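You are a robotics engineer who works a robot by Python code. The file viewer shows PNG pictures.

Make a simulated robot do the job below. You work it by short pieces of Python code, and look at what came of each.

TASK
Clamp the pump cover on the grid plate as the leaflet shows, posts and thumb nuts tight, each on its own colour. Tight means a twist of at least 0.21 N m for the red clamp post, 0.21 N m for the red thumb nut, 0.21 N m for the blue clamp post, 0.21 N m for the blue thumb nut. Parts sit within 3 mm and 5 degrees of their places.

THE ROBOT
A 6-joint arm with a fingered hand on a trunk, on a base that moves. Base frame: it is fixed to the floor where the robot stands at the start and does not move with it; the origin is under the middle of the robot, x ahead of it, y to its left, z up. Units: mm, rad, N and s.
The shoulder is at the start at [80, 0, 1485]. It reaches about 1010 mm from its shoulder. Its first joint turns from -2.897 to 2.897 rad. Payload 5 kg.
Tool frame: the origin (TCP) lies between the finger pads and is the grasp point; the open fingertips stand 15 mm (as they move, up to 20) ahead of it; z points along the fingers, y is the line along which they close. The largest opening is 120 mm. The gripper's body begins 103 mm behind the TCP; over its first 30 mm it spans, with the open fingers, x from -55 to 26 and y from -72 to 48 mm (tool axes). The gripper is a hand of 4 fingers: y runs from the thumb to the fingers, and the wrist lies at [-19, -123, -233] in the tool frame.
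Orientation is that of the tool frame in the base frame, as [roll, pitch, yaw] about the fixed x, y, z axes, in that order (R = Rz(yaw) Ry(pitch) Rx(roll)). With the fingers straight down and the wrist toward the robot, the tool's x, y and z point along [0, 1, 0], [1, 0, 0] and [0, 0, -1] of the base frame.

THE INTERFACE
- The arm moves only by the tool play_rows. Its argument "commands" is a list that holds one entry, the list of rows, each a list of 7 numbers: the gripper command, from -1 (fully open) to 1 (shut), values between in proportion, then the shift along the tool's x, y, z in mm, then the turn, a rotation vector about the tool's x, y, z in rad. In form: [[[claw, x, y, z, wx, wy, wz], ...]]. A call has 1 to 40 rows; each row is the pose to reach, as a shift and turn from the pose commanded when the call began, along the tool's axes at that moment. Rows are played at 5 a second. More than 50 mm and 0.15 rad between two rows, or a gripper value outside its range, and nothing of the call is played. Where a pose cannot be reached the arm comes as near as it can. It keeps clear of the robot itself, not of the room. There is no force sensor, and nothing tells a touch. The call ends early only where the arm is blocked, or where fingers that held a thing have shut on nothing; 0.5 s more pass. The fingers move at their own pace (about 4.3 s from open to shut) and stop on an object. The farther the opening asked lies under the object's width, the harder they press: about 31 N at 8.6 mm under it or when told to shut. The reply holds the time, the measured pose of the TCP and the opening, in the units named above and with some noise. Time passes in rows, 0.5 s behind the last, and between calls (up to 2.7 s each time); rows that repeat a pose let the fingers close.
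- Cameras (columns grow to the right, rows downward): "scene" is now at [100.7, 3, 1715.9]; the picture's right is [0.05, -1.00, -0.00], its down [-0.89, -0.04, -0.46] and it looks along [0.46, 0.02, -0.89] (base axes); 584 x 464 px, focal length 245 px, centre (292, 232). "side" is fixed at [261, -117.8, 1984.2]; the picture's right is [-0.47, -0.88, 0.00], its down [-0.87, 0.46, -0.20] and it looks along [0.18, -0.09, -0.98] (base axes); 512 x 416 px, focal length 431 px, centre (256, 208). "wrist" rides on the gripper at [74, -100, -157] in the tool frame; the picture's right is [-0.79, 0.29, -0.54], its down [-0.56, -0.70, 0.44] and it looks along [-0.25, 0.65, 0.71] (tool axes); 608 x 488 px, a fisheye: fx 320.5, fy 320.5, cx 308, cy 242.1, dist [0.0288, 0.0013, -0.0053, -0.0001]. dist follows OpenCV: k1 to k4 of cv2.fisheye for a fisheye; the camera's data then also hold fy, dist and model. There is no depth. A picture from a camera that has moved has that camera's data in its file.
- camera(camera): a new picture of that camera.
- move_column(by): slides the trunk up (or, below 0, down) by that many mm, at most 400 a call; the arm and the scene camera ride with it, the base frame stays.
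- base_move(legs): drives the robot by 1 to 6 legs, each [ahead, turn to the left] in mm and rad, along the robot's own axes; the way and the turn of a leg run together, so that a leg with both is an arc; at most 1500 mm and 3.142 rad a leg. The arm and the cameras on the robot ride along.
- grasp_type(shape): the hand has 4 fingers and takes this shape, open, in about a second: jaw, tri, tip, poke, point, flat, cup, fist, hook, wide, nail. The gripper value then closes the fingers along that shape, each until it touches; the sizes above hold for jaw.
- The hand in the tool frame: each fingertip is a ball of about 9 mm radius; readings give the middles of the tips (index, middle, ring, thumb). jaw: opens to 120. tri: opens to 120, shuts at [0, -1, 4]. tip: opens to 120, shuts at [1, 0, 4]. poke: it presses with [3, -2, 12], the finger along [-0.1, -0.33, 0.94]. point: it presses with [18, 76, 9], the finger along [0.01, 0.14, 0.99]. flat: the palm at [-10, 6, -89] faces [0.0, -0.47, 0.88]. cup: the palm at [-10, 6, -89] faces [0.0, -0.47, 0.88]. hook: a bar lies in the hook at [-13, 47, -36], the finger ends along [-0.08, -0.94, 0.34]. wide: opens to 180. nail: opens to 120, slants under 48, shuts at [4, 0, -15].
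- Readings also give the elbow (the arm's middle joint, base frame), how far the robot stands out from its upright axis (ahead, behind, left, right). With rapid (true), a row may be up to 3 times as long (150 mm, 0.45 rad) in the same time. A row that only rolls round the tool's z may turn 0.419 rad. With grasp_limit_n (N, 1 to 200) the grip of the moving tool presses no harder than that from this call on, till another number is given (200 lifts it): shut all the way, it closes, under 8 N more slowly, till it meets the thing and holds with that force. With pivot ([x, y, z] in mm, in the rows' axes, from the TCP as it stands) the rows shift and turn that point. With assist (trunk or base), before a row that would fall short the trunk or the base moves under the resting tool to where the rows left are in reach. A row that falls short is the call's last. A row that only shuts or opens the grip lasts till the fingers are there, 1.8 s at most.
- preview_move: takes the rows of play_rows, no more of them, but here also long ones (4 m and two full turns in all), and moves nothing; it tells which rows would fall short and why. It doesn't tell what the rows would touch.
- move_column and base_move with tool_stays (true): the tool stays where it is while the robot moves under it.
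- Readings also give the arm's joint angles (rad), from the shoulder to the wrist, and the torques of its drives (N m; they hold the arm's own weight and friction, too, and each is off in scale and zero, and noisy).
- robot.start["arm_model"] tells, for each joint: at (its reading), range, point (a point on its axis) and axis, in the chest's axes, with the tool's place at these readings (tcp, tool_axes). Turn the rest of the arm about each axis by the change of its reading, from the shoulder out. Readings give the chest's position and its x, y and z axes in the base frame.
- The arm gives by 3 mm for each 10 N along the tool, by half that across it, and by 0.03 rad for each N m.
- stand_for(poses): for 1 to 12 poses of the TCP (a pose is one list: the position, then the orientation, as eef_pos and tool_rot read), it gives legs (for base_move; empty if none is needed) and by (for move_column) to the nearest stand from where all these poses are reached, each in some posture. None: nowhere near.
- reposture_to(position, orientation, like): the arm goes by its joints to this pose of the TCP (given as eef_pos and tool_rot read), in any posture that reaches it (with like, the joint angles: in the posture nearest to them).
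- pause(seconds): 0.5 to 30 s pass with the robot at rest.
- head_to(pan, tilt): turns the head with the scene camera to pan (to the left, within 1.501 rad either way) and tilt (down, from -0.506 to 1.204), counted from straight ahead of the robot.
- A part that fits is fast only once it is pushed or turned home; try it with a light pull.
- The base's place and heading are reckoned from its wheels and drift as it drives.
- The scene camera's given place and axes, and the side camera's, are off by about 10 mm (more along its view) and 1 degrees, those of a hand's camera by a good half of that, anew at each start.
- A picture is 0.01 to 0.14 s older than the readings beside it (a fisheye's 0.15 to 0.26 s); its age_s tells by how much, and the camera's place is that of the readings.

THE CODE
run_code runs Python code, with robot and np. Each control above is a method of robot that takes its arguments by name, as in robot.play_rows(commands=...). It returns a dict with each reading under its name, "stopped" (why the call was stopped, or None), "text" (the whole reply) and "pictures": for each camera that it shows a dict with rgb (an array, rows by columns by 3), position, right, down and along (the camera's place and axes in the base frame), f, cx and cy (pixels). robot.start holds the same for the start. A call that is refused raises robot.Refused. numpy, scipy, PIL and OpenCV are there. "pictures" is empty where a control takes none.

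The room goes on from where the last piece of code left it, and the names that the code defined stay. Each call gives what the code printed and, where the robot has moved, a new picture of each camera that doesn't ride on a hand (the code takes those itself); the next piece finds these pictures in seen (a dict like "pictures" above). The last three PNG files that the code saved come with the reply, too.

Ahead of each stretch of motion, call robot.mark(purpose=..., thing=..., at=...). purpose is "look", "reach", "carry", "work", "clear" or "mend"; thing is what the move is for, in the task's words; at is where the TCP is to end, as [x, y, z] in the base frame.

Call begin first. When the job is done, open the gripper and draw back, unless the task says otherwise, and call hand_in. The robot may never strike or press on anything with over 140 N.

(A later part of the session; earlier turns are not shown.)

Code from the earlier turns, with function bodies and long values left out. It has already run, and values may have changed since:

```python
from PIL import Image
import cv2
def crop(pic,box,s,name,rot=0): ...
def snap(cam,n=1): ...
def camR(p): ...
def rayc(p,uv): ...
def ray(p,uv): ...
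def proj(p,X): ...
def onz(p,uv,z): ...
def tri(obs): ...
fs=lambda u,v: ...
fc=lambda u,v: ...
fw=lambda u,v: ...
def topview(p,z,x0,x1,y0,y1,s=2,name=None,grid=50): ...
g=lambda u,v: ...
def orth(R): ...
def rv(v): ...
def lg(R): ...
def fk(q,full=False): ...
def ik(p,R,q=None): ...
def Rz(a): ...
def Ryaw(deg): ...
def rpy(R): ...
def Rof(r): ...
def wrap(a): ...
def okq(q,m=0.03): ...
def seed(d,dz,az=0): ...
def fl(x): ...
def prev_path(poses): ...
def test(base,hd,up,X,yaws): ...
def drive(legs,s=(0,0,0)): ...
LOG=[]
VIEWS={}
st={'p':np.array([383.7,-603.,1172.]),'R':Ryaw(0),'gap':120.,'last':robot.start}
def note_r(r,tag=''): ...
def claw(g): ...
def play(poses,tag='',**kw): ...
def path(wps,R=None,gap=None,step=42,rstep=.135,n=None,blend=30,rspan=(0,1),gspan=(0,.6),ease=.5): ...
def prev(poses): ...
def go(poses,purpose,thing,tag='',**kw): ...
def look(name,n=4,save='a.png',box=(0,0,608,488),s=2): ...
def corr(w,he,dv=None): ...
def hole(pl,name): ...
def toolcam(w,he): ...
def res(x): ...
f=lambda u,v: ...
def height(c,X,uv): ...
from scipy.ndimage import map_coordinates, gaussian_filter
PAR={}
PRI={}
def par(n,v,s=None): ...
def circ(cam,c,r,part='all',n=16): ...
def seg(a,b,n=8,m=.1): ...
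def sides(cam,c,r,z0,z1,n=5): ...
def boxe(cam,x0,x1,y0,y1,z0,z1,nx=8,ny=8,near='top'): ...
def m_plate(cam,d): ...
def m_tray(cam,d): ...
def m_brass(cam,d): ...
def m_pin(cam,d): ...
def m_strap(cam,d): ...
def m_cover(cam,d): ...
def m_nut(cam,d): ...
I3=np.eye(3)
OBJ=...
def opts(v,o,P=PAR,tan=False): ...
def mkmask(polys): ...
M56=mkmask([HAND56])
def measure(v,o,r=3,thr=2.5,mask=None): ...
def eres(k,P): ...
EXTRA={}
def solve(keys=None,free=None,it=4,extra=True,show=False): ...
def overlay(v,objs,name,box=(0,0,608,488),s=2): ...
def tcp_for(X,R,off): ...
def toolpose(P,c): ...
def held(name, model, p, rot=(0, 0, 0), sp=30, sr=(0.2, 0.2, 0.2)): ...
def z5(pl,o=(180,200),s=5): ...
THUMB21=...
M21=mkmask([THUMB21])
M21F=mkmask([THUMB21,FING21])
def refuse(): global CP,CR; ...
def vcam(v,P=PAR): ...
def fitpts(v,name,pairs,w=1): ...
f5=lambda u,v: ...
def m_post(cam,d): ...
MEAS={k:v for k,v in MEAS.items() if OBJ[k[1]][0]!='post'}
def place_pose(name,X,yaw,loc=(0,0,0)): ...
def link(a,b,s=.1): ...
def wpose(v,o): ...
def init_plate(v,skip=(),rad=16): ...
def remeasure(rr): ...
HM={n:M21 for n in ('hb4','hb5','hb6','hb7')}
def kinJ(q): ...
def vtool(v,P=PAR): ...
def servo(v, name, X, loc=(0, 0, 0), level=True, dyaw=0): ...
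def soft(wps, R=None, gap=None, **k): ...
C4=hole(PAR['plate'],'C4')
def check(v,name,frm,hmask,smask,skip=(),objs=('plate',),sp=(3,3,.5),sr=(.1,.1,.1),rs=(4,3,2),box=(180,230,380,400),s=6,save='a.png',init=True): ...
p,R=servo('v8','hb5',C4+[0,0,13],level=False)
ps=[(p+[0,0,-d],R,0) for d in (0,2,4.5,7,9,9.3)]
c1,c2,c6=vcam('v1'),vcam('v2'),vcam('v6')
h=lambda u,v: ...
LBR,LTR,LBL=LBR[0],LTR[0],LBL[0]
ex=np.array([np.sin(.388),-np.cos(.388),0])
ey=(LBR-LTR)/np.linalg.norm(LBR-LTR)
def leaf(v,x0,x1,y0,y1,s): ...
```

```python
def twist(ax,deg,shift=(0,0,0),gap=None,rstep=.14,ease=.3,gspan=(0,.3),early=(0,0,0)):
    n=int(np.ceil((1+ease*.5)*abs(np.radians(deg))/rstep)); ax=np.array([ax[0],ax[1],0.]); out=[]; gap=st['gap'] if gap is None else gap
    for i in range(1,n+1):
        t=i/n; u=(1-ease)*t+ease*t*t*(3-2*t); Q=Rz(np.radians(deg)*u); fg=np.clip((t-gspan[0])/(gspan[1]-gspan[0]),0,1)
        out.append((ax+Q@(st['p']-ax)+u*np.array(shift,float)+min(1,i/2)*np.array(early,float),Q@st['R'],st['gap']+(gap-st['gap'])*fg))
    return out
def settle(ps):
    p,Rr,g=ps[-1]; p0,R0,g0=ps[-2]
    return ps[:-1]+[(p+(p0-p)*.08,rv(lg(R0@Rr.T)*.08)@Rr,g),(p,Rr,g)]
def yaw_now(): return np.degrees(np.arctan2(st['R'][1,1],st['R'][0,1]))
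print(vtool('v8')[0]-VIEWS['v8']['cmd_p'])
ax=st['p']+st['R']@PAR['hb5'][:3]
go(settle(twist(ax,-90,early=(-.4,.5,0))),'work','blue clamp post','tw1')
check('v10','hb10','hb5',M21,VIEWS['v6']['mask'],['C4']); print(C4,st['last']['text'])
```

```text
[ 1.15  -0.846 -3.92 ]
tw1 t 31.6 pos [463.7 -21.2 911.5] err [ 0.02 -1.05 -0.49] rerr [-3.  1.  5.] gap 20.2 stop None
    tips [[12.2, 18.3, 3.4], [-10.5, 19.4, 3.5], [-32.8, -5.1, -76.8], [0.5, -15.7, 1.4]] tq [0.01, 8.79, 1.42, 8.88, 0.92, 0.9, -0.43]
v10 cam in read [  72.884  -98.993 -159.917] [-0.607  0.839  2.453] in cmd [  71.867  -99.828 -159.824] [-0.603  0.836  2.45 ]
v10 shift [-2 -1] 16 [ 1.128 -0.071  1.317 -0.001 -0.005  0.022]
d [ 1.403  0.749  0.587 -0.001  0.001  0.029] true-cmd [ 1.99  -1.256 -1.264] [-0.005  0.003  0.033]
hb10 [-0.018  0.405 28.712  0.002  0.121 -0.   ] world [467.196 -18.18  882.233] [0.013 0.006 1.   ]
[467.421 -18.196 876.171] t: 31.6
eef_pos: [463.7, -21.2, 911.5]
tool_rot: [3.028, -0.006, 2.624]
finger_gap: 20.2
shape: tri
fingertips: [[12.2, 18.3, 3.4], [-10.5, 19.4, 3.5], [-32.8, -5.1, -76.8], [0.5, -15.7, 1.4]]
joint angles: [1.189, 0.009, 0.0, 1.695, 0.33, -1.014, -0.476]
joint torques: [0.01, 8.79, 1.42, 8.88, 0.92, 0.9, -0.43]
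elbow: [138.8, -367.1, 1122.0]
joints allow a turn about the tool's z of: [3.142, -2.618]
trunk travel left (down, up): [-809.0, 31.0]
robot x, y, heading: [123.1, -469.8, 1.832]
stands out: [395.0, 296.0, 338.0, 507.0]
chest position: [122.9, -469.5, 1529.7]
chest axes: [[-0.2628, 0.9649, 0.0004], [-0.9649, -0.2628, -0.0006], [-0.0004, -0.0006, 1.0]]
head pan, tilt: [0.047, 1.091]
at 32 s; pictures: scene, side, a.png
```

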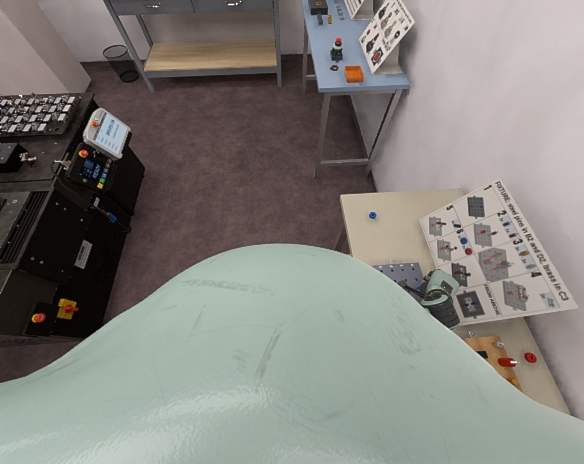

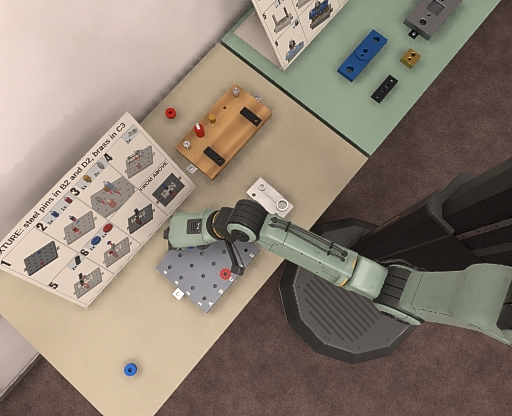

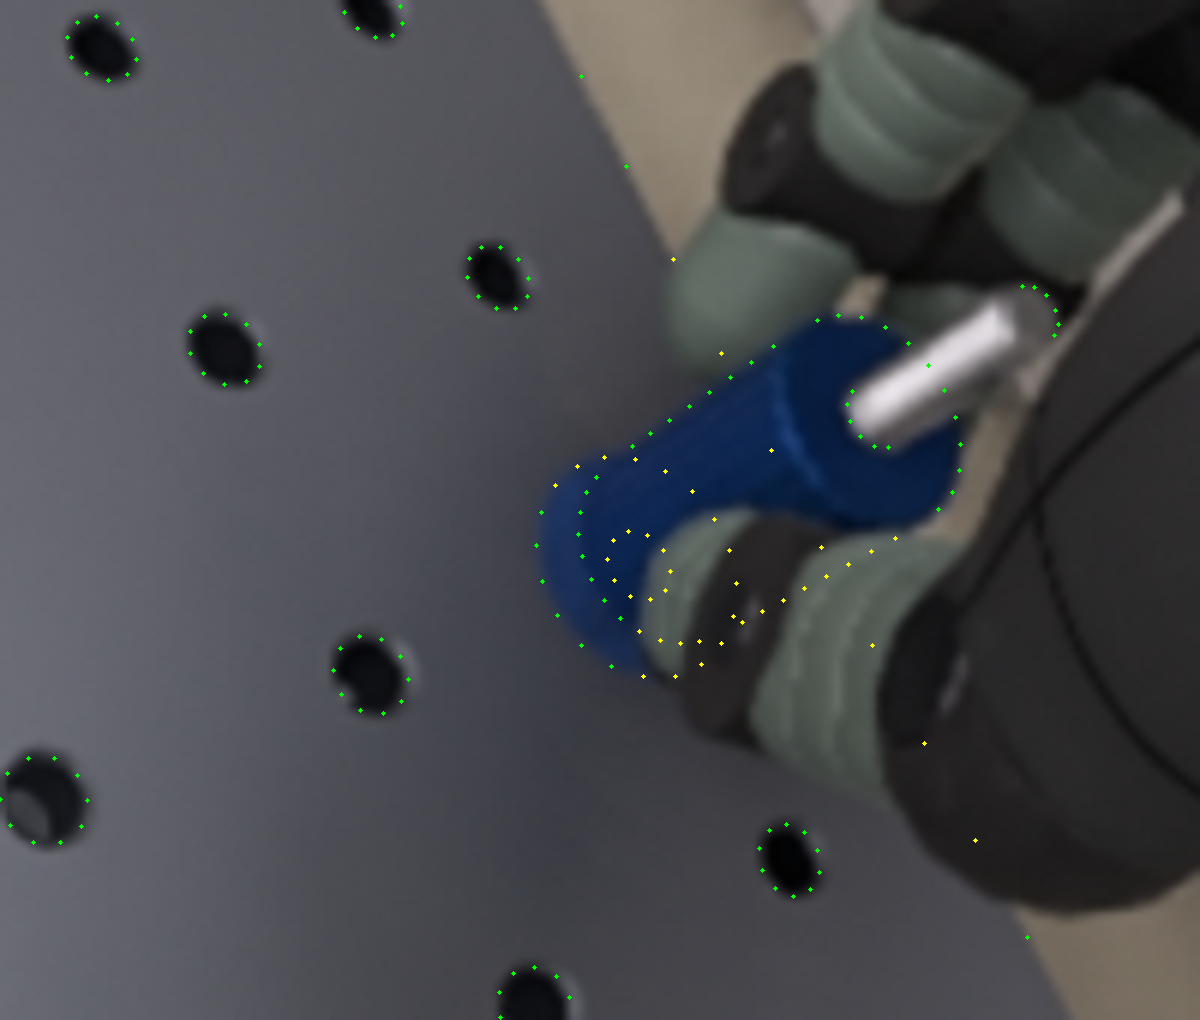

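```python
ax=st['p']+st['R']@PAR['hb5'][:3]
for a in (-170,-155,-140,-120):
    ps=twist(ax,a,shift=(0,0,-1.3),early=(0,0,-1))
    if prev(ps).startswith('every'): break
print(a,len(ps))
go(settle(ps),'work','blue clamp post','tw2')
check('v11','hb11','hb5',M21,VIEWS['v6']['mask'],['C4']); print(C4,st['last']['text'])
```

```text
-155 23
tw2 t 36.7 pos [467.3 -13.1 911.9] err [ 1.142 -0.667  2.21 ] rerr [  1. -11.  26.] gap 20.4 stop None
    tips [[10.9, 19.4, 4.4], [-12.5, 18.6, 3.6], [-32.8, -5.1, -76.8], [1.5, -14.2, 2.3]] tq [-1.46, 18.18, 2.15, 4.59, 0.84, -0.92, -0.61]
v11 cam in read [  75.219 -100.827 -157.504] [-0.611  0.842  2.452] in cmd [  71.812 -101.462 -160.821] [-0.581  0.847  2.438]
v11 shift [0 0] 6 [-0.915  1.26   0.722  0.001 -0.007  0.016]
d [ 0.361  0.403 -0.477  0.     0.001  0.005] true-cmd [ 1.716 -1.576 -0.179] [-0.002 -0.008  0.031]
hb11 [-0.148  0.918 28.028 -0.013  0.115 -0.   ] world [467.911 -18.234 881.788] [-0.002  0.003  1.   ]
[467.421 -18.196 876.171] t: 36.7
eef_pos: [467.3, -13.1, 911.9]
tool_rot: [3.027, -0.017, -0.06]
finger_gap: 20.4
shape: tri
fingertips: [[10.9, 19.4, 4.4], [-12.5, 18.6, 3.6], [-32.8, -5.1, -76.8], [1.5, -14.2, 2.3]]
joint angles: [0.85, 0.902, 0.0, 0.232, -0.374, -1.805, 2.663]
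joint torques: [-1.46, 18.18, 2.15, 4.59, 0.84, -0.92, -0.61]
elbow: [291.2, -104.7, 1307.3]
joints allow a turn about the tool's z of: [0.0, -4.712]
trunk travel left (down, up): [-809.0, 31.0]
robot x, y, heading: [123.1, -469.8, 1.832]
stands out: [565.0, 296.0, 338.0, 582.0]
chest position: [125.7, -469.2, 1529.3]
chest axes: [[-0.2626, 0.9649, 0.0005], [-0.9649, -0.2626, 0.0001], [0.0002, -0.0005, 1.0]]
head pan, tilt: [0.049, 1.091]
at 37 s; pictures: scene, side, a.png
```

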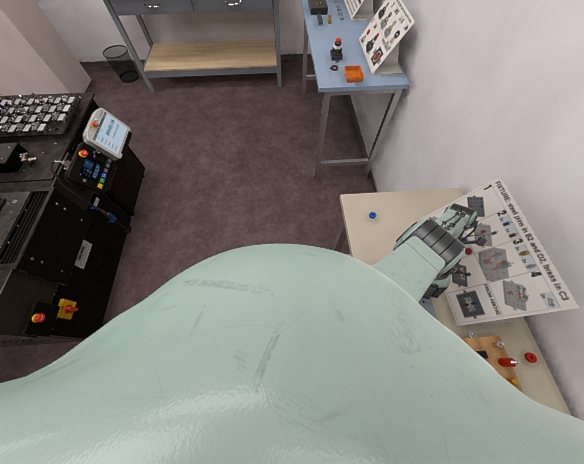

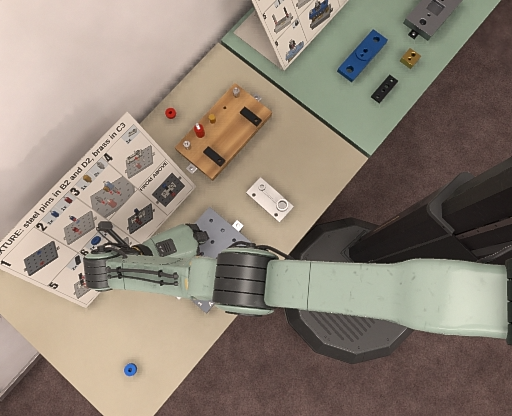

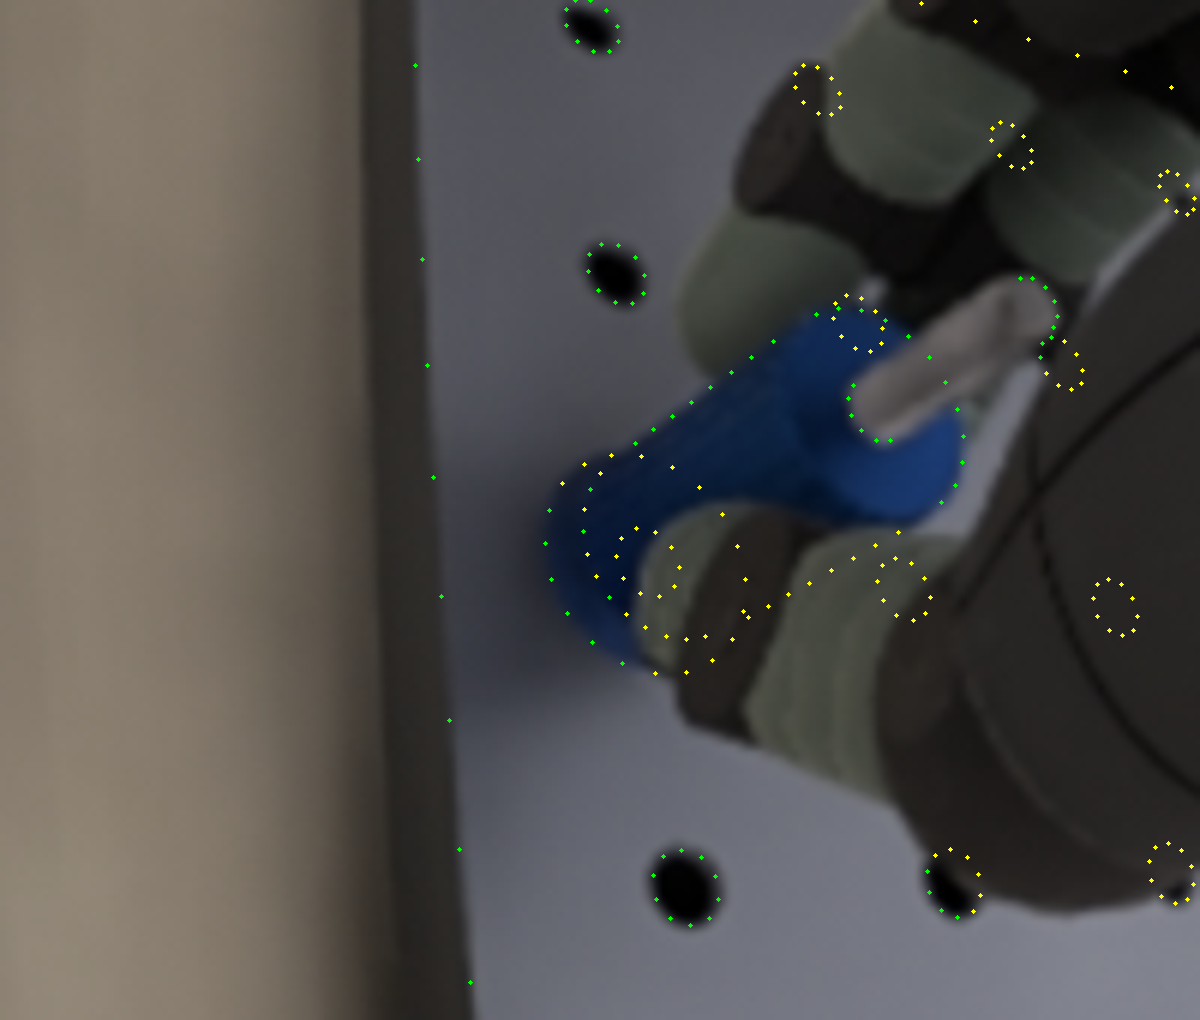

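```python
ax=st['p']+st['R']@PAR['hb5'][:3]; print(ax,yaw_now())
st_gap=st['gap']; st['gap']=38
ps=[(st['p'],st['R'],38)]+twist(ax,152-yaw_now(),shift=(0,0,3.5),rstep=.146,ease=.25)
st['gap']=st_gap
print(len(ps))
go(settle(ps),'work','blue clamp post','back1')
M38=M56&M21F; M38H=M21&mkmask([[(700,590),(665,660),(605,655),(565,660),(545,740),(720,808),(900,700)]]); SM=VIEWS['v6']['mask']&M56
check('v12','hb12','hb5',M38H,SM,['C4'],sp=(3,3,3)); print(C4,st['last']['joint angles'])
```

```text
[465.774 -16.566 881.523] -94.96108922084339
35
Traceback (most recent call last):
  File "code29", line 7, in <module>
    go(settle(ps),'work','blue clamp post','back1')
    ~~^^^^^^^^^^^^^^^^^^^^^^^^^^^^^^^^^^^^^^^^^^^^^
  File "code10", line 41, in go
    if not t.startswith('every'): raise Exception(t)
                                  ^^^^^^^^^^^^^^^^^^
Exception: would fall short: row 26, 27, 28, 29, 30, 31, 32, 33, 34, 35, 36 (row 26: the arm is stretched; short by 3.0 mm and 2.88 rad; another posture of the arm reaches the last pose; with assist the robot looks for a place from which the rows are in reach)
at 37 s; pictures: scene, side
```

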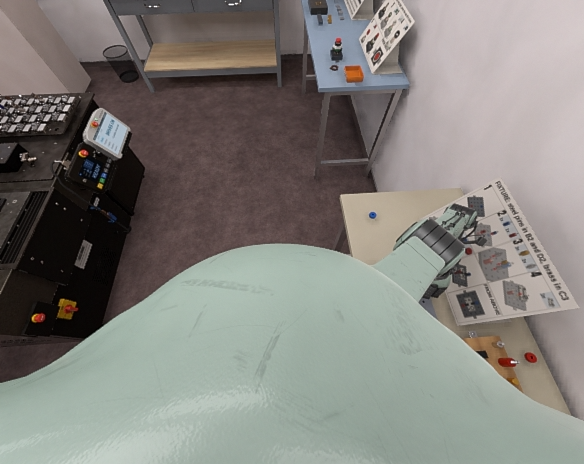

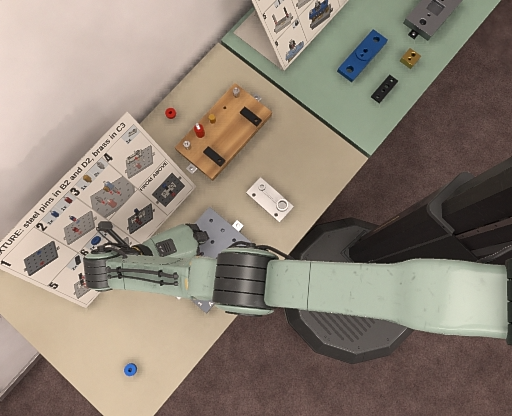

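```python
def mkrows(poses):
    rows=[];w0=np.zeros(3)
    for p,R,g in poses:
        w=lg(st['R'].T@R); n=np.linalg.norm(w)
        if n>1e-6: w=min([w+k*2*np.pi*w/n for k in (-1,0,1)],key=lambda x:np.linalg.norm(x-w0))
        w0=w; rows.append(fl([claw(g),*(st['R'].T@(p-st['p'])),*w]))
    return rows
def play(poses,tag='',**kw):
    r=robot.play_rows(commands=[mkrows(poses)],**kw)
    st['p'],st['R'],st['gap']=np.array(poses[-1][0],float),poses[-1][1],poses[-1][2]
    note_r(r,tag)
    if 'short' in r['text'] or 'block' in r['text']: print(r['text'])
    return r
def prev(poses): return robot.preview_move(commands=[mkrows(poses)])['text'].split('\n')[0]
go(settle(ps),'work','blue clamp post','back1')
M38H=M21&mkmask([[(700,590),(665,660),(605,655),(565,660),(545,740),(720,808),(900,700)]]); SM=VIEWS['v6']['mask']&M56
check('v12','hb12','hb5',M38H,SM,['C4'],sp=(3,3,3)); print(C4,st['last']['joint angles'])
```

```text
back1 t 45.4 pos [468.3 -19.1 913.1] err [-1.128 -0.563 -0.09 ] rerr [ 2. -3. 26.] gap 38.7 stop None
    tips [[10.6, 28.1, 5.5], [-12.8, 28.2, 5.5], [-32.8, -8.2, -65.0], [0.4, -30.1, 3.6]] tq [-1.34, 18.34, 2.46, 7.97, 1.55, -0.72, -0.3]
v12 cam in read [  74.261  -99.752 -157.517] [-0.607  0.84   2.453] in cmd [  72.743 -100.632 -157.496] [-0.592  0.84   2.43 ]
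v12 shift [-2 -2] 14 [ 1.274  3.035 -1.065 -0.011  0.001 -0.004]
d [ 1.347  0.678 -0.228 -0.003 -0.003 -0.011] true-cmd [-0.383 -1.044 -2.519] [-0.004 -0.004  0.012]
hb12 [-0.092 -2.209 27.777 -0.006  0.11  -0.   ] world [468.205 -19.285 882.821] [0.002 0.001 1.   ]
[467.421 -18.196 876.171] [1.269, 0.637, 0.0, 0.766, 0.651, -1.805, -2.087]
at 45 s; pictures: scene, side, a.png
```

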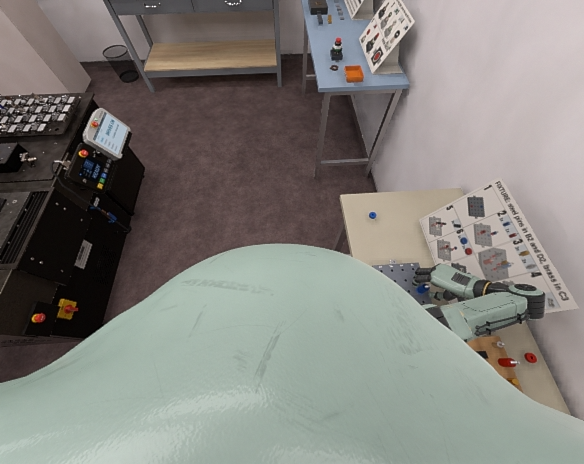

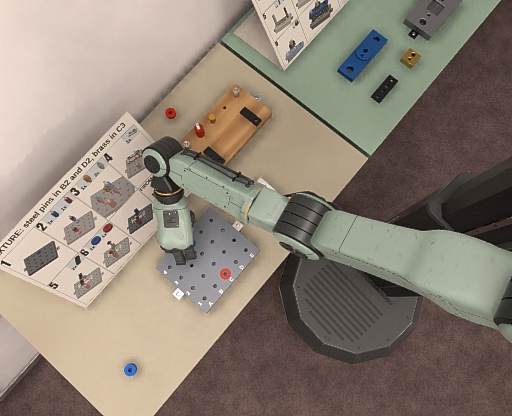

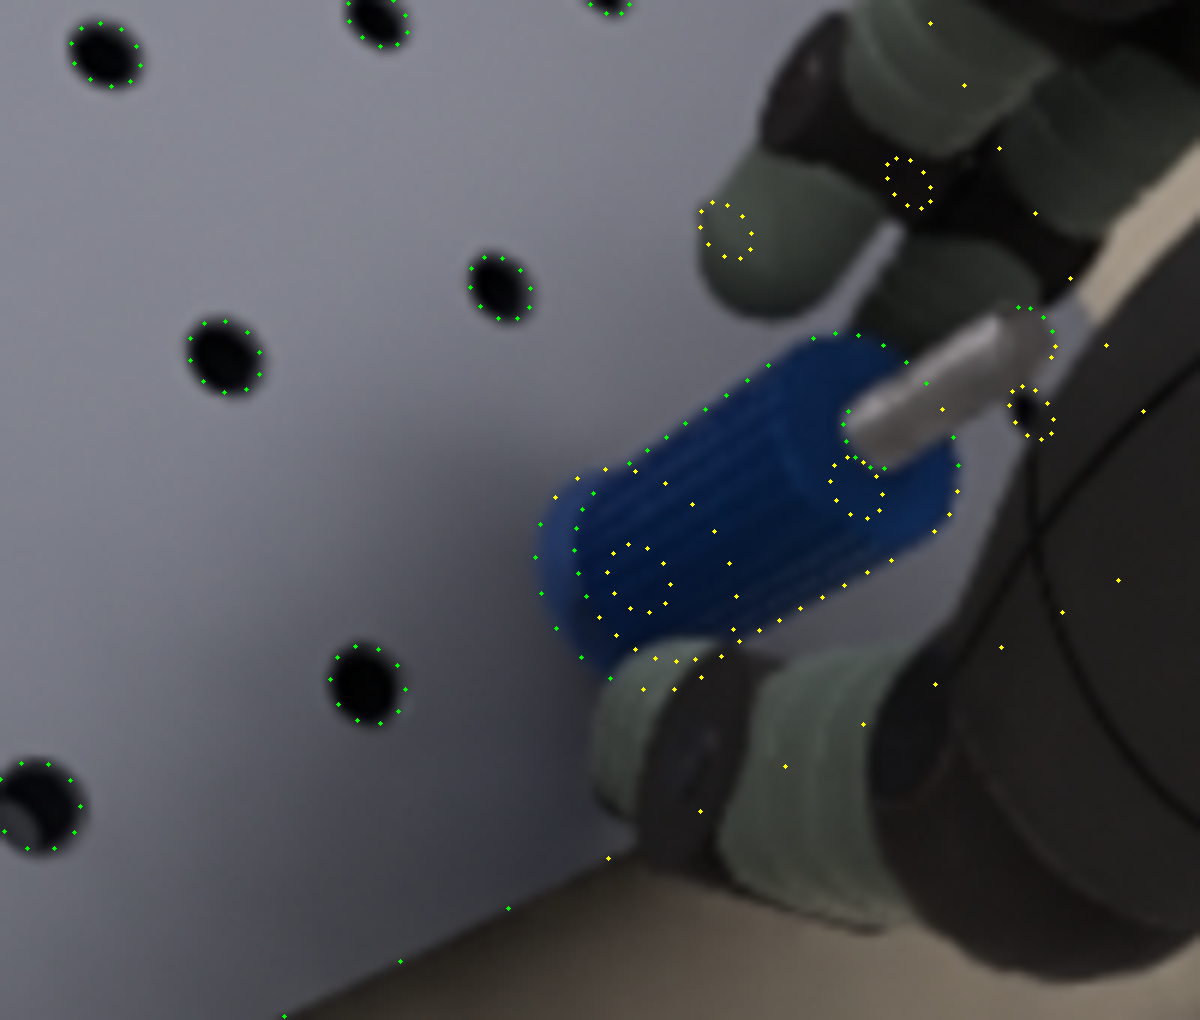

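```python
def fixed(name,model,hn,h,sh=5,sxy=.1):
    par(name,[0,0,h],[sxy,sxy,sh]); OBJ[name]=(model,[name,'plate'],lambda P,c:(hole(P['plate'],hn)+P[name],I3))
def postfit(v,hn,h,mask,model='post',sxy=.1):
    n='w'+hn+v; fixed(n,model,hn,h,sxy=sxy); HM[n]=mask
    for rr in (3,2,2): measure(v,n,rr,mask=mask); solve([(v,n)],[n],extra=False)
    p,R=vtool(v); print(v,hn,'height',PAR[n],'in tool',R.T@(wpose(v,n)[0]-p)); return n
for v in ('v9','v10','v11'): postfit(v,'C4',5.5,M21)
M38H=mkmask([THUMB21[:7]+[(840,480),(760,520),(710,600),(680,668),(600,668),(560,680),(545,740),(720,808),(1140,976)]])
n=postfit('v12','C4',5,M38H)
for v in ('v10','v11','v12'): PRI['d_'+v][1][:]=[1,1,.7,.003,.003,.02]
for k in [k for k in MEAS if k[1] in('hb9','hb10','hb11','hb12')]: MEAS.pop(k)
solve(it=4,show=['he','intr','plate','tz','D_post','hb5']+['wC4v%d'%i for i in range(9,13)]+['d_v%d'%i for i in range(7,13)])
ims=[np.array(Image.fromarray(np.clip(VIEWS[v]['rgbf']*2,0,255).astype(np.uint8)).crop((262,255,362,345)).resize((700,630),Image.BICUBIC)) for v in ('v9','v10','v11','v12')]
Image.fromarray(np.vstack([np.hstack(ims[:2]),np.hstack(ims[2:])])).save('a.png')
crop(VIEWS['v11'],(0,0,608,488),2,'b.png')
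```

```text
v9 C4 height [0.082 0.    6.42 ] in tool [-0.301  1.177 29.016]
v10 C4 height [-0.055  0.045  6.304] in tool [-0.154  0.536 28.482]
v11 C4 height [ 0.18  -0.09   5.366] in tool [-0.457  0.958 28.28 ]
v12 C4 height [0.148 0.02  5.455] in tool [-0.796 -1.273 29.077]
med res px 0.1740985584369493
  D_post [12.219 40.436  3.55  25.23  11.882  2.925] +- [0.031 0.147 0.048 0.123 0.042 0.067]
  d_v10 [ 0.84   0.51   0.315 -0.     0.001  0.03 ] +- [0.392 0.476 0.46  0.002 0.002 0.001]
  d_v11 [-0.216  0.465 -0.35  -0.001  0.001  0.006] +- [0.607 0.653 0.435 0.002 0.002 0.003]
  d_v12 [ 0.952  0.316 -0.125 -0.001 -0.003 -0.012] +- [0.31  0.315 0.301 0.001 0.002 0.001]
  d_v7 [-0.231 -0.795  1.037 -0.     0.    -0.011] +- [0.304 0.312 0.291 0.001 0.001 0.001]
  d_v8 [-0.506 -0.45  -0.207  0.001  0.001  0.   ] +- [0.299 0.303 0.272 0.001 0.001 0.001]
  d_v9 [ 0.433  0.479  0.571 -0.005 -0.002  0.001] +- [0.303 0.31  0.293 0.001 0.002 0.001]
  hb5 [-0.778  1.717 29.678 -0.012  0.105  0.   ] +- [0.459 0.426 0.864 0.005 0.005 0.2  ]
  he [-3.059 -3.415 -5.078 -0.006  0.006 -0.013] +- [0.493 0.648 0.671 0.003 0.002 0.005]
  intr [-0.434  1.166  0.621 -0.    -0.001 -0.003 -0.     0.003  0.002  0.     0.001] +- [0.394 0.648 0.597 0.    0.002 0.003 0.001 0.003 0.005 0.001 0.001]
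  plate [411.124 -41.126 876.089   0.386] +- [0.88  0.704 1.245 0.002]
  tz [882.202] +- [1.333]
  wC4v10 [-0.011  0.031  5.984] +- [0.09  0.078 0.188]
  wC4v11 [ 0.085 -0.04   4.97 ] +- [0.085 0.093 0.219]
  wC4v12 [0.085 0.016 5.106] +- [0.077 0.09  0.222]
  wC4v9 [0.06  0.019 6.076] +- [0.078 0.091 0.216]
at 45 s; pictures: a.png, b.png
```

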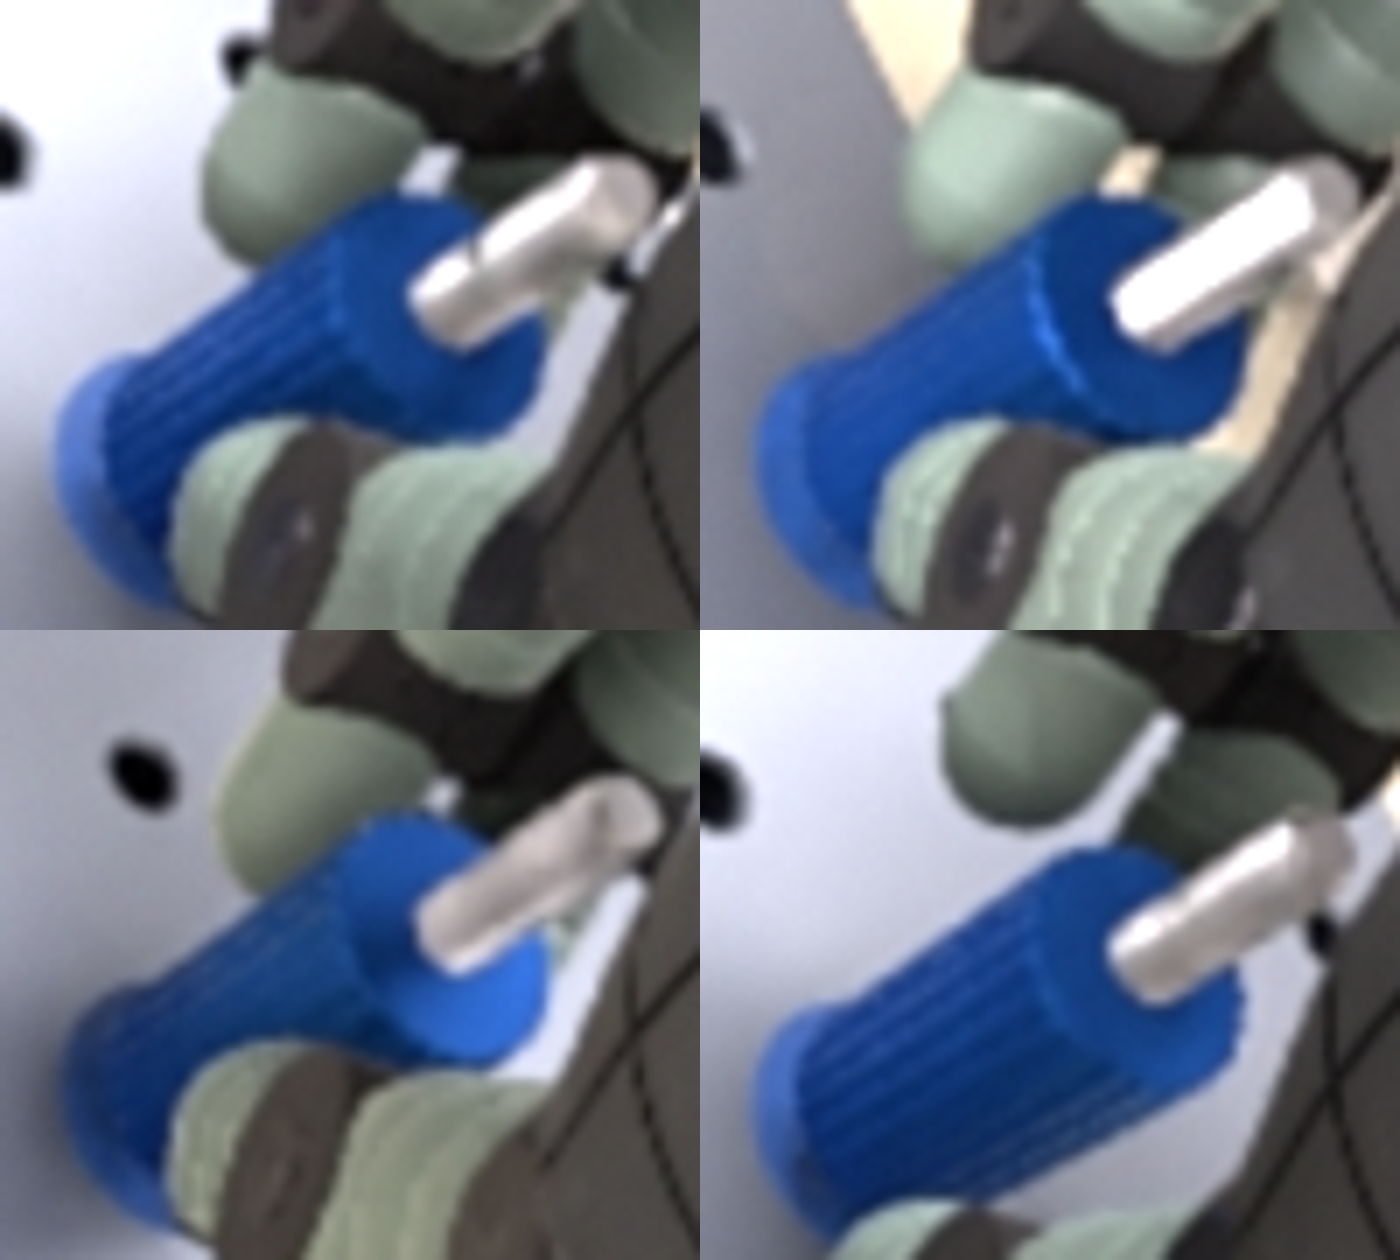

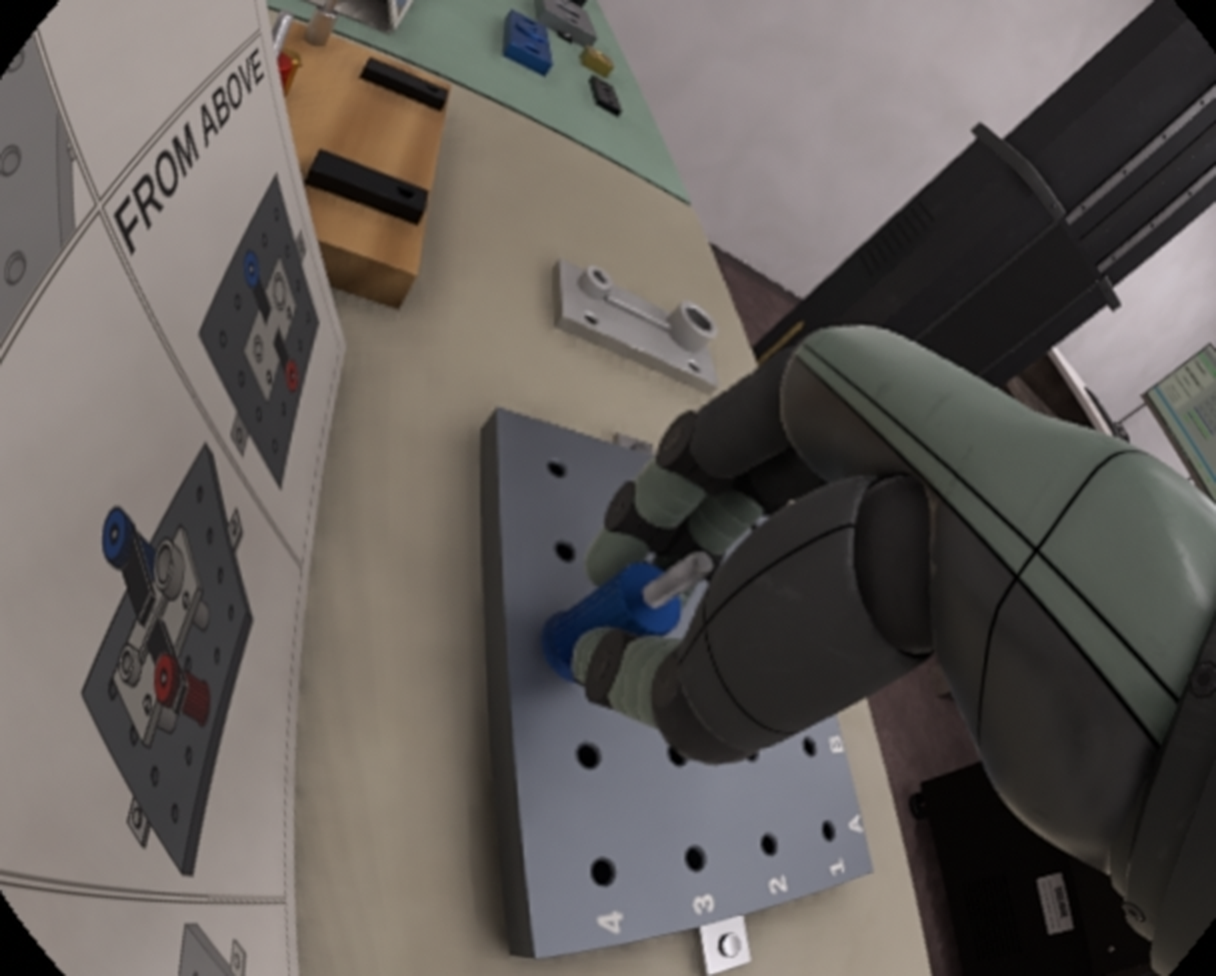

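```python
def resync(v):
    vtool(v); w=VIEWS[v]; st['p']=w['tp'].copy(); st['R']=w['tR'].copy(); w['cmd_p']=st['p'].copy(); w['cmd_R']=st['R'].copy()
resync('v12')
PAR['G']=np.array([-.3,.9,28.5,-.008,.11,0]); OBJ['G']=OBJ['hb5']
C4=hole(PAR['plate'],'C4'); off=VIEWS['v12']['J'][:3]@PAR['intr'][3:]; print(off,[VIEWS[v]['J'][:3]@PAR['intr'][3:] for v in ('v10','v11')])
p,R=place_pose('G',C4+[0,0,5]-off,yaw_now()); print(p-st['p'],lg(R@st['R'].T))
def chain(first,fn):
    s=dict(st); st['p'],st['R'],st['gap']=first[-1]
    try: out=first+fn()
    finally: st.update(s)
    return out
ps=chain([(p,R,32),(p,R,0)],lambda:twist(C4-off,-80-yaw_now(),shift=(0,0,-1.5),rstep=.146,ease=.25)); print(len(ps))
go(settle(ps),'work','blue clamp post','tw3')
def pcheck(v,hn,h,mask,smask,skip,model='post',**k):
    look(v,save=None)['mask']=smask; vtool(v); PRI['d_'+v][1][:]=[1,1,.7,.003,.003,.02]
    init_plate(v,skip,rad=8)
    for rr in (3,2): measure(v,'plate',rr); solve([(v,'plate')],['d_'+v],extra=False)
    n=postfit(v,hn,h,mask,model,**k); overlay(v,['plate',n],'a.png',(200,235,380,385),5); return PAR[n][2]
pcheck('v13','C4',3.8,M21,VIEWS['v6']['mask'],['C4']); print(st['last']['joint angles'])
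```

```text
[-0.673 -1.252 -1.854] [array([-0.328, -1.206, -1.905]), array([-0.403, -1.759, -1.796])]
[ 2.768  0.161 -1.538] [-0.007 -0.003  0.   ]
34
tw3 t 53.6 pos [466.2 -12.5 909.7] err [-0.551  0.804  0.027] rerr [ -3. -10.  -0.] gap 15.3 stop None
    tips [[11.4, 17.3, 4.5], [-13.0, 17.7, 3.9], [-32.8, -4.5, -78.7], [-0.3, -14.7, 2.2]] tq [1.59, 20.71, 1.77, 7.78, -2.35, -0.74, -0.19]
v13 cam in read [  74.963  -98.449 -157.839] [-0.607  0.84   2.452] in cmd [  73.294  -99.948 -158.175] [-0.599  0.849  2.457]
v13 shift [-1  1] 6 [-2.264 -0.18  -0.297  0.004 -0.004  0.014]
v13 C4 height [ 0.26  -0.088  4.068] in tool [-0.769  0.943 27.698]
[0.81, 0.672, 0.0, 0.691, -0.518, -1.927, 2.388]
at 54 s; pictures: scene, side, a.png
```

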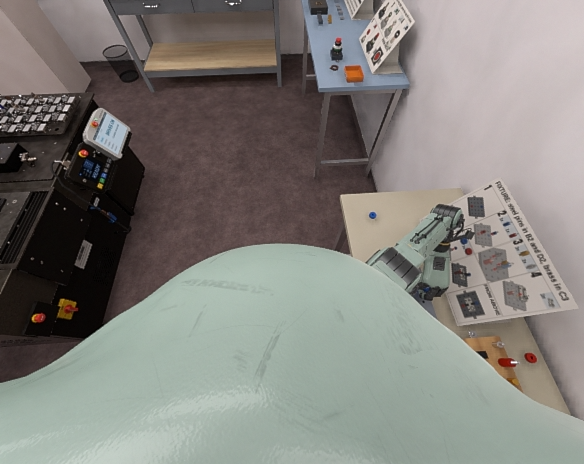

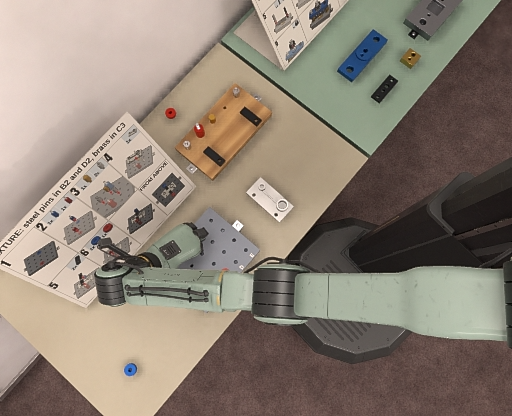

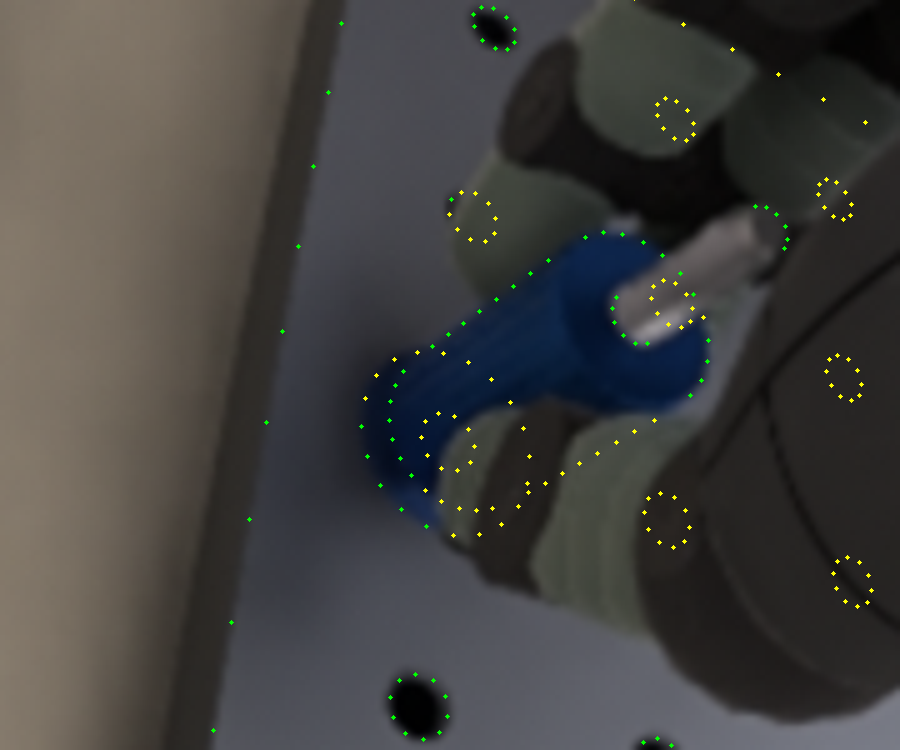

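```python
def stroke(X,h,y0,y1,thing,G='G',gopen=37,pitch=1.5,tag='tw',**kw):
    # loosen, wind back to yaw y0, grip, turn clockwise to yaw y1
    p,R=place_pose(G,X+[0,0,h],y0)
    ps=chain([(st['p'],st['R'],gopen)],lambda:twist(X,y0-yaw_now(),rstep=.147,ease=.2))
    dp=p-ps[-1][0]; dw=lg(R@ps[-1][1].T); n=len(ps)-1
    ps=[(a+dp*i/n,rv(dw*i/n)@b,g) for i,(a,b,g) in enumerate(ps)]
    go(ps,'work',thing,tag+'back')
    ps=chain([(p,R,0)],lambda:twist(X,y1-y0,shift=(0,0,pitch*(y1-y0)/360-.2),rstep=.147,ease=.2))
    go(settle(ps),'work',thing,tag,**kw)
h=4.05
for i in (14,15,16):
    stroke(C4-off,h,158,-80,'blue clamp post')
    h2=pcheck('v%d'%i,'C4',h-1,M21,VIEWS['v6']['mask'],['C4'])
    d=h-h2; h=h2
    if d<.5 or h<1: break
```

```text
twback t 61.7 pos [471.1 -20.8 911.3] err [ 0.017 -1.946  1.077] rerr [0. 1. 8.] gap 39.3 stop None
    tips [[11.0, 26.8, 5.1], [-11.6, 26.9, 4.1], [-33.2, -7.4, -66.4], [0.0, -28.9, 2.9]] tq [-0.87, 20.7, 1.84, 7.33, 1.12, -0.57, -0.14]
tw t 70.5 pos [467.3 -12.6 910.3] err [0.547 0.704 1.268] rerr [  0. -10.   3.] gap 16.5 stop None
    tips [[11.8, 17.4, 3.7], [-12.1, 19.6, 3.8], [-32.3, -4.4, -78.4], [-1.1, -14.1, 1.9]] tq [-0.57, 19.99, 1.75, 6.8, -1.26, -0.27, -0.36]
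v14 cam in read [  75.316  -99.669 -157.346] [-0.609  0.84   2.458] in cmd [  74.175 -100.511 -159.278] [-0.596  0.847  2.461]
v14 shift [-1 -1] 6 [-2.67   0.713  0.029  0.001 -0.004  0.004]
v14 C4 height [ 0.29  -0.096  3.29 ] in tool [-1.562  1.514 28.96 ]
twback t 78.6 pos [471.6 -20.2 909.5] err [ 0.517 -1.346  0.037] rerr [-8.  4.  3.] gap 38.5 stop None
    tips [[12.3, 27.1, 6.0], [-13.0, 28.5, 3.8], [-32.2, -7.7, -64.9], [-0.4, -29.2, 3.5]] tq [0.16, 19.68, 2.26, 7.04, 1.35, -0.7, -0.28]
tw t 87.3 pos [466.2 -12.3 908.2] err [-0.553  1.004 -0.071] rerr [ 1. -9. -1.] gap 16.6 stop None
    tips [[10.9, 17.7, 5.5], [-11.9, 18.9, 4.6], [-33.0, -5.0, -78.2], [-0.9, -13.9, 2.9]] tq [1.22, 18.36, 2.27, 6.23, -1.88, -0.46, -0.18]
v15 cam in read [  74.952  -99.311 -159.583] [-0.61   0.84   2.454] in cmd [  73.361 -100.348 -160.232] [-0.601  0.844  2.46 ]
v15 shift [0 1] 6 [-1.883  0.129  0.341  0.002 -0.009  0.01 ]
v15 C4 height [ 0.22  -0.098  2.55 ] in tool [-1.109  1.709 28.485]
twback t 95.3 pos [471.7 -18.8 907.5] err [ 0.617  0.054 -1.223] rerr [1. 1. 3.] gap 39.5 stop None
    tips [[10.3, 27.9, 4.9], [-11.7, 26.8, 4.8], [-33.1, -8.0, -66.3], [0.2, -29.0, 2.8]] tq [-0.51, 19.1, 2.36, 7.25, 1.2, -0.61, -0.21]
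tw t 104.1 pos [466.8 -12.3 906.4] err [ 0.047  1.004 -1.132] rerr [-0. -3.  2.] gap 17.7 stop None
    tips [[11.6, 17.5, 4.3], [-12.8, 19.2, 3.8], [-33.1, -4.5, -78.7], [-1.3, -15.2, 2.4]] tq [1.08, 20.59, 1.89, 7.57, -2.48, -0.23, -0.09]
v16 cam in read [  76.225  -98.751 -157.834] [-0.61   0.842  2.454] in cmd [  75.762 -100.068 -157.003] [-0.605  0.844  2.454]
v16 shift [-2  0] 6 [-3.686  0.373  0.526  0.002 -0.006  0.012]
v16 C4 height [ 0.163 -0.077  1.707] in tool [-0.582  1.503 27.607]
at 104 s; pictures: scene, side, a.png
```

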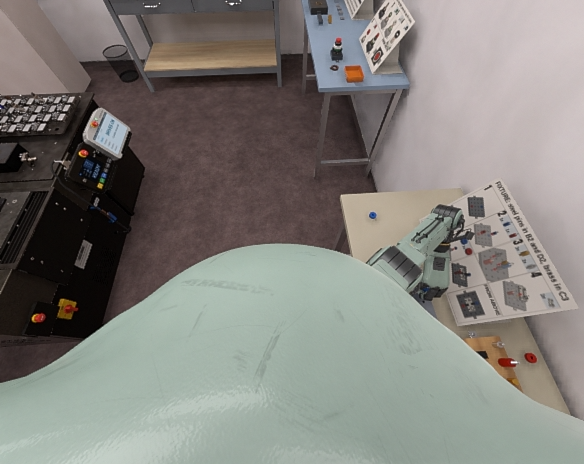

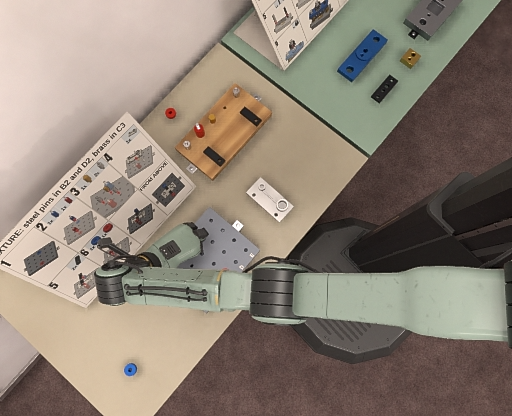

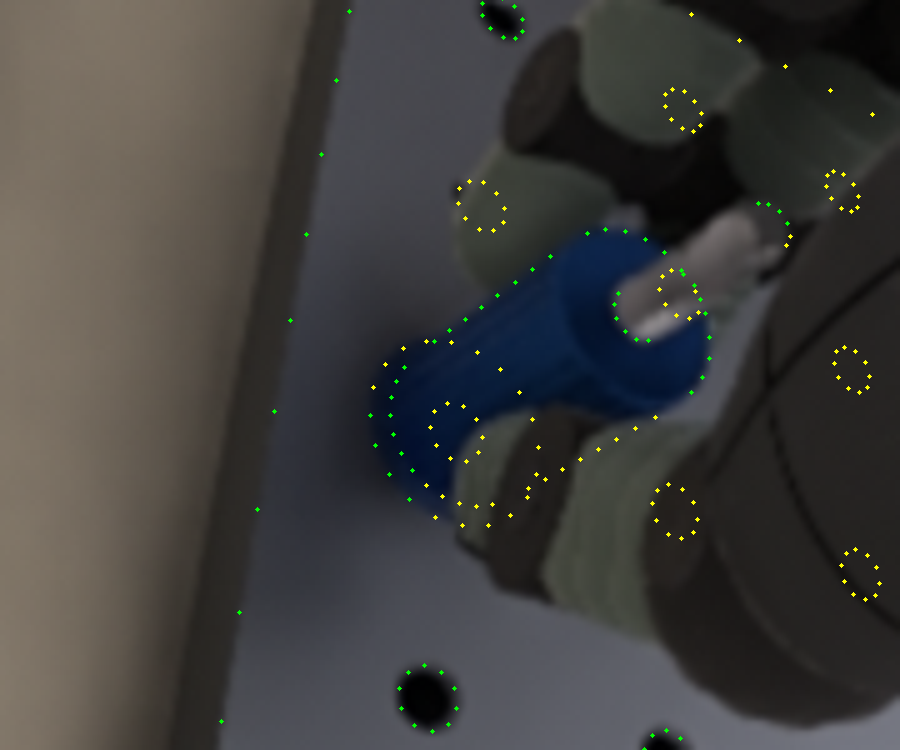

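```python
def drag(t=None):
    t=np.array(st['last']['fingertips'] if t is None else t); a=(t[0]+t[1])/2-t[3]; b=t[0]-t[1]
    return np.round([np.arctan2(a[0],a[1]),np.arctan2(-b[1],b[0])],3)
print([tuple(drag(l['fingertips'])) for l in LOG if l['tag'] in('grip','tw1','tw2','tw3','tw')])
stroke(C4-off,1.9,158,-80,'blue clamp post',pitch=1.25)
h=pcheck('v17','C4',.9,M21,VIEWS['v6']['mask'],['C4']); print(drag())
if h<1.1 and drag()[0]<.1:
    stroke(C4-off,1.1,158,40,'blue clamp post',pitch=1.25)
    h=pcheck('v18','C4',.5,M21,VIEWS['v6']['mask'],['C4']); print(drag())
```

```text
[(np.float64(-0.044), np.float64(0.056)), (np.float64(0.01), np.float64(0.048)), (np.float64(-0.069), np.float64(-0.034)), (np.float64(-0.016), np.float64(0.016)), (np.float64(0.029), np.float64(0.092)), (np.float64(0.012), np.float64(0.053)), (np.float64(0.021), np.float64(0.07))]
twback t 112.1 pos [472.  -20.1 906.8] err [ 0.917 -1.246 -1.273] rerr [-1.  5. -1.] gap 39.8 stop None
    tips [[11.9, 27.1, 4.3], [-11.0, 27.4, 4.2], [-33.0, -8.0, -65.2], [0.8, -28.5, 3.3]] tq [-1.05, 19.23, 1.88, 7.65, 1.34, -0.7, -0.34]
tw t 121.0 pos [466.7 -10.8 906.6] err [-0.053  2.504 -0.447] rerr [  1. -10.   0.] gap 18.0 stop None
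    tips [[11.1, 19.9, 3.6], [-12.5, 19.7, 4.3], [-32.6, -4.6, -78.3], [0.7, -13.2, 3.2]] tq [1.76, 18.51, 1.53, 6.36, -2.14, -0.49, -0.18]
v17 cam in read [  74.675  -99.423 -157.817] [-0.611  0.841  2.453] in cmd [  73.588 -101.946 -158.319] [-0.6    0.846  2.458]
v17 shift [-3  2] 6 [-2.75  -0.525  0.578  0.004 -0.002  0.027]
v17 C4 height [ 0.187 -0.064  1.006] in tool [-0.513  2.761 27.892]
[-0.042 -0.008]
twback t 129.2 pos [470.  -19.6 907.1] err [-1.083 -0.746 -0.173] rerr [-6.  0.  3.] gap 39.0 stop None
    tips [[11.0, 27.6, 4.2], [-11.2, 28.0, 4.2], [-33.3, -8.5, -66.5], [0.8, -28.4, 4.6]] tq [0.14, 19.8, 2.37, 6.72, 1.03, -0.85, -0.27]
tw t 134.5 pos [462.9 -13.3 908.5] err [-1.351  6.509  1.836] rerr [12. -4.  8.] gap 8.9 stop None
    tips [[9.2, 11.7, 3.3], [-13.5, 17.0, 5.8], [-33.1, -5.1, -78.2], [11.9, -2.3, -0.3]] tq [6.46, 7.23, 2.67, 9.11, -4.36, 0.1, -0.72]
v18 cam in read [  74.101  -98.928 -158.558] [-0.608  0.838  2.453] in cmd [  78.049  -97.757 -159.514] [-0.599  0.855  2.448]
v18 shift [1 1] 15 [-0.051  0.691 -0.528  0.008 -0.018  0.001]
v18 C4 height [-0.013  0.006 -2.489] in tool [-7.339 -4.069 32.263]
[-0.701  0.229]
at 135 s; pictures: scene, side, a.png
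```

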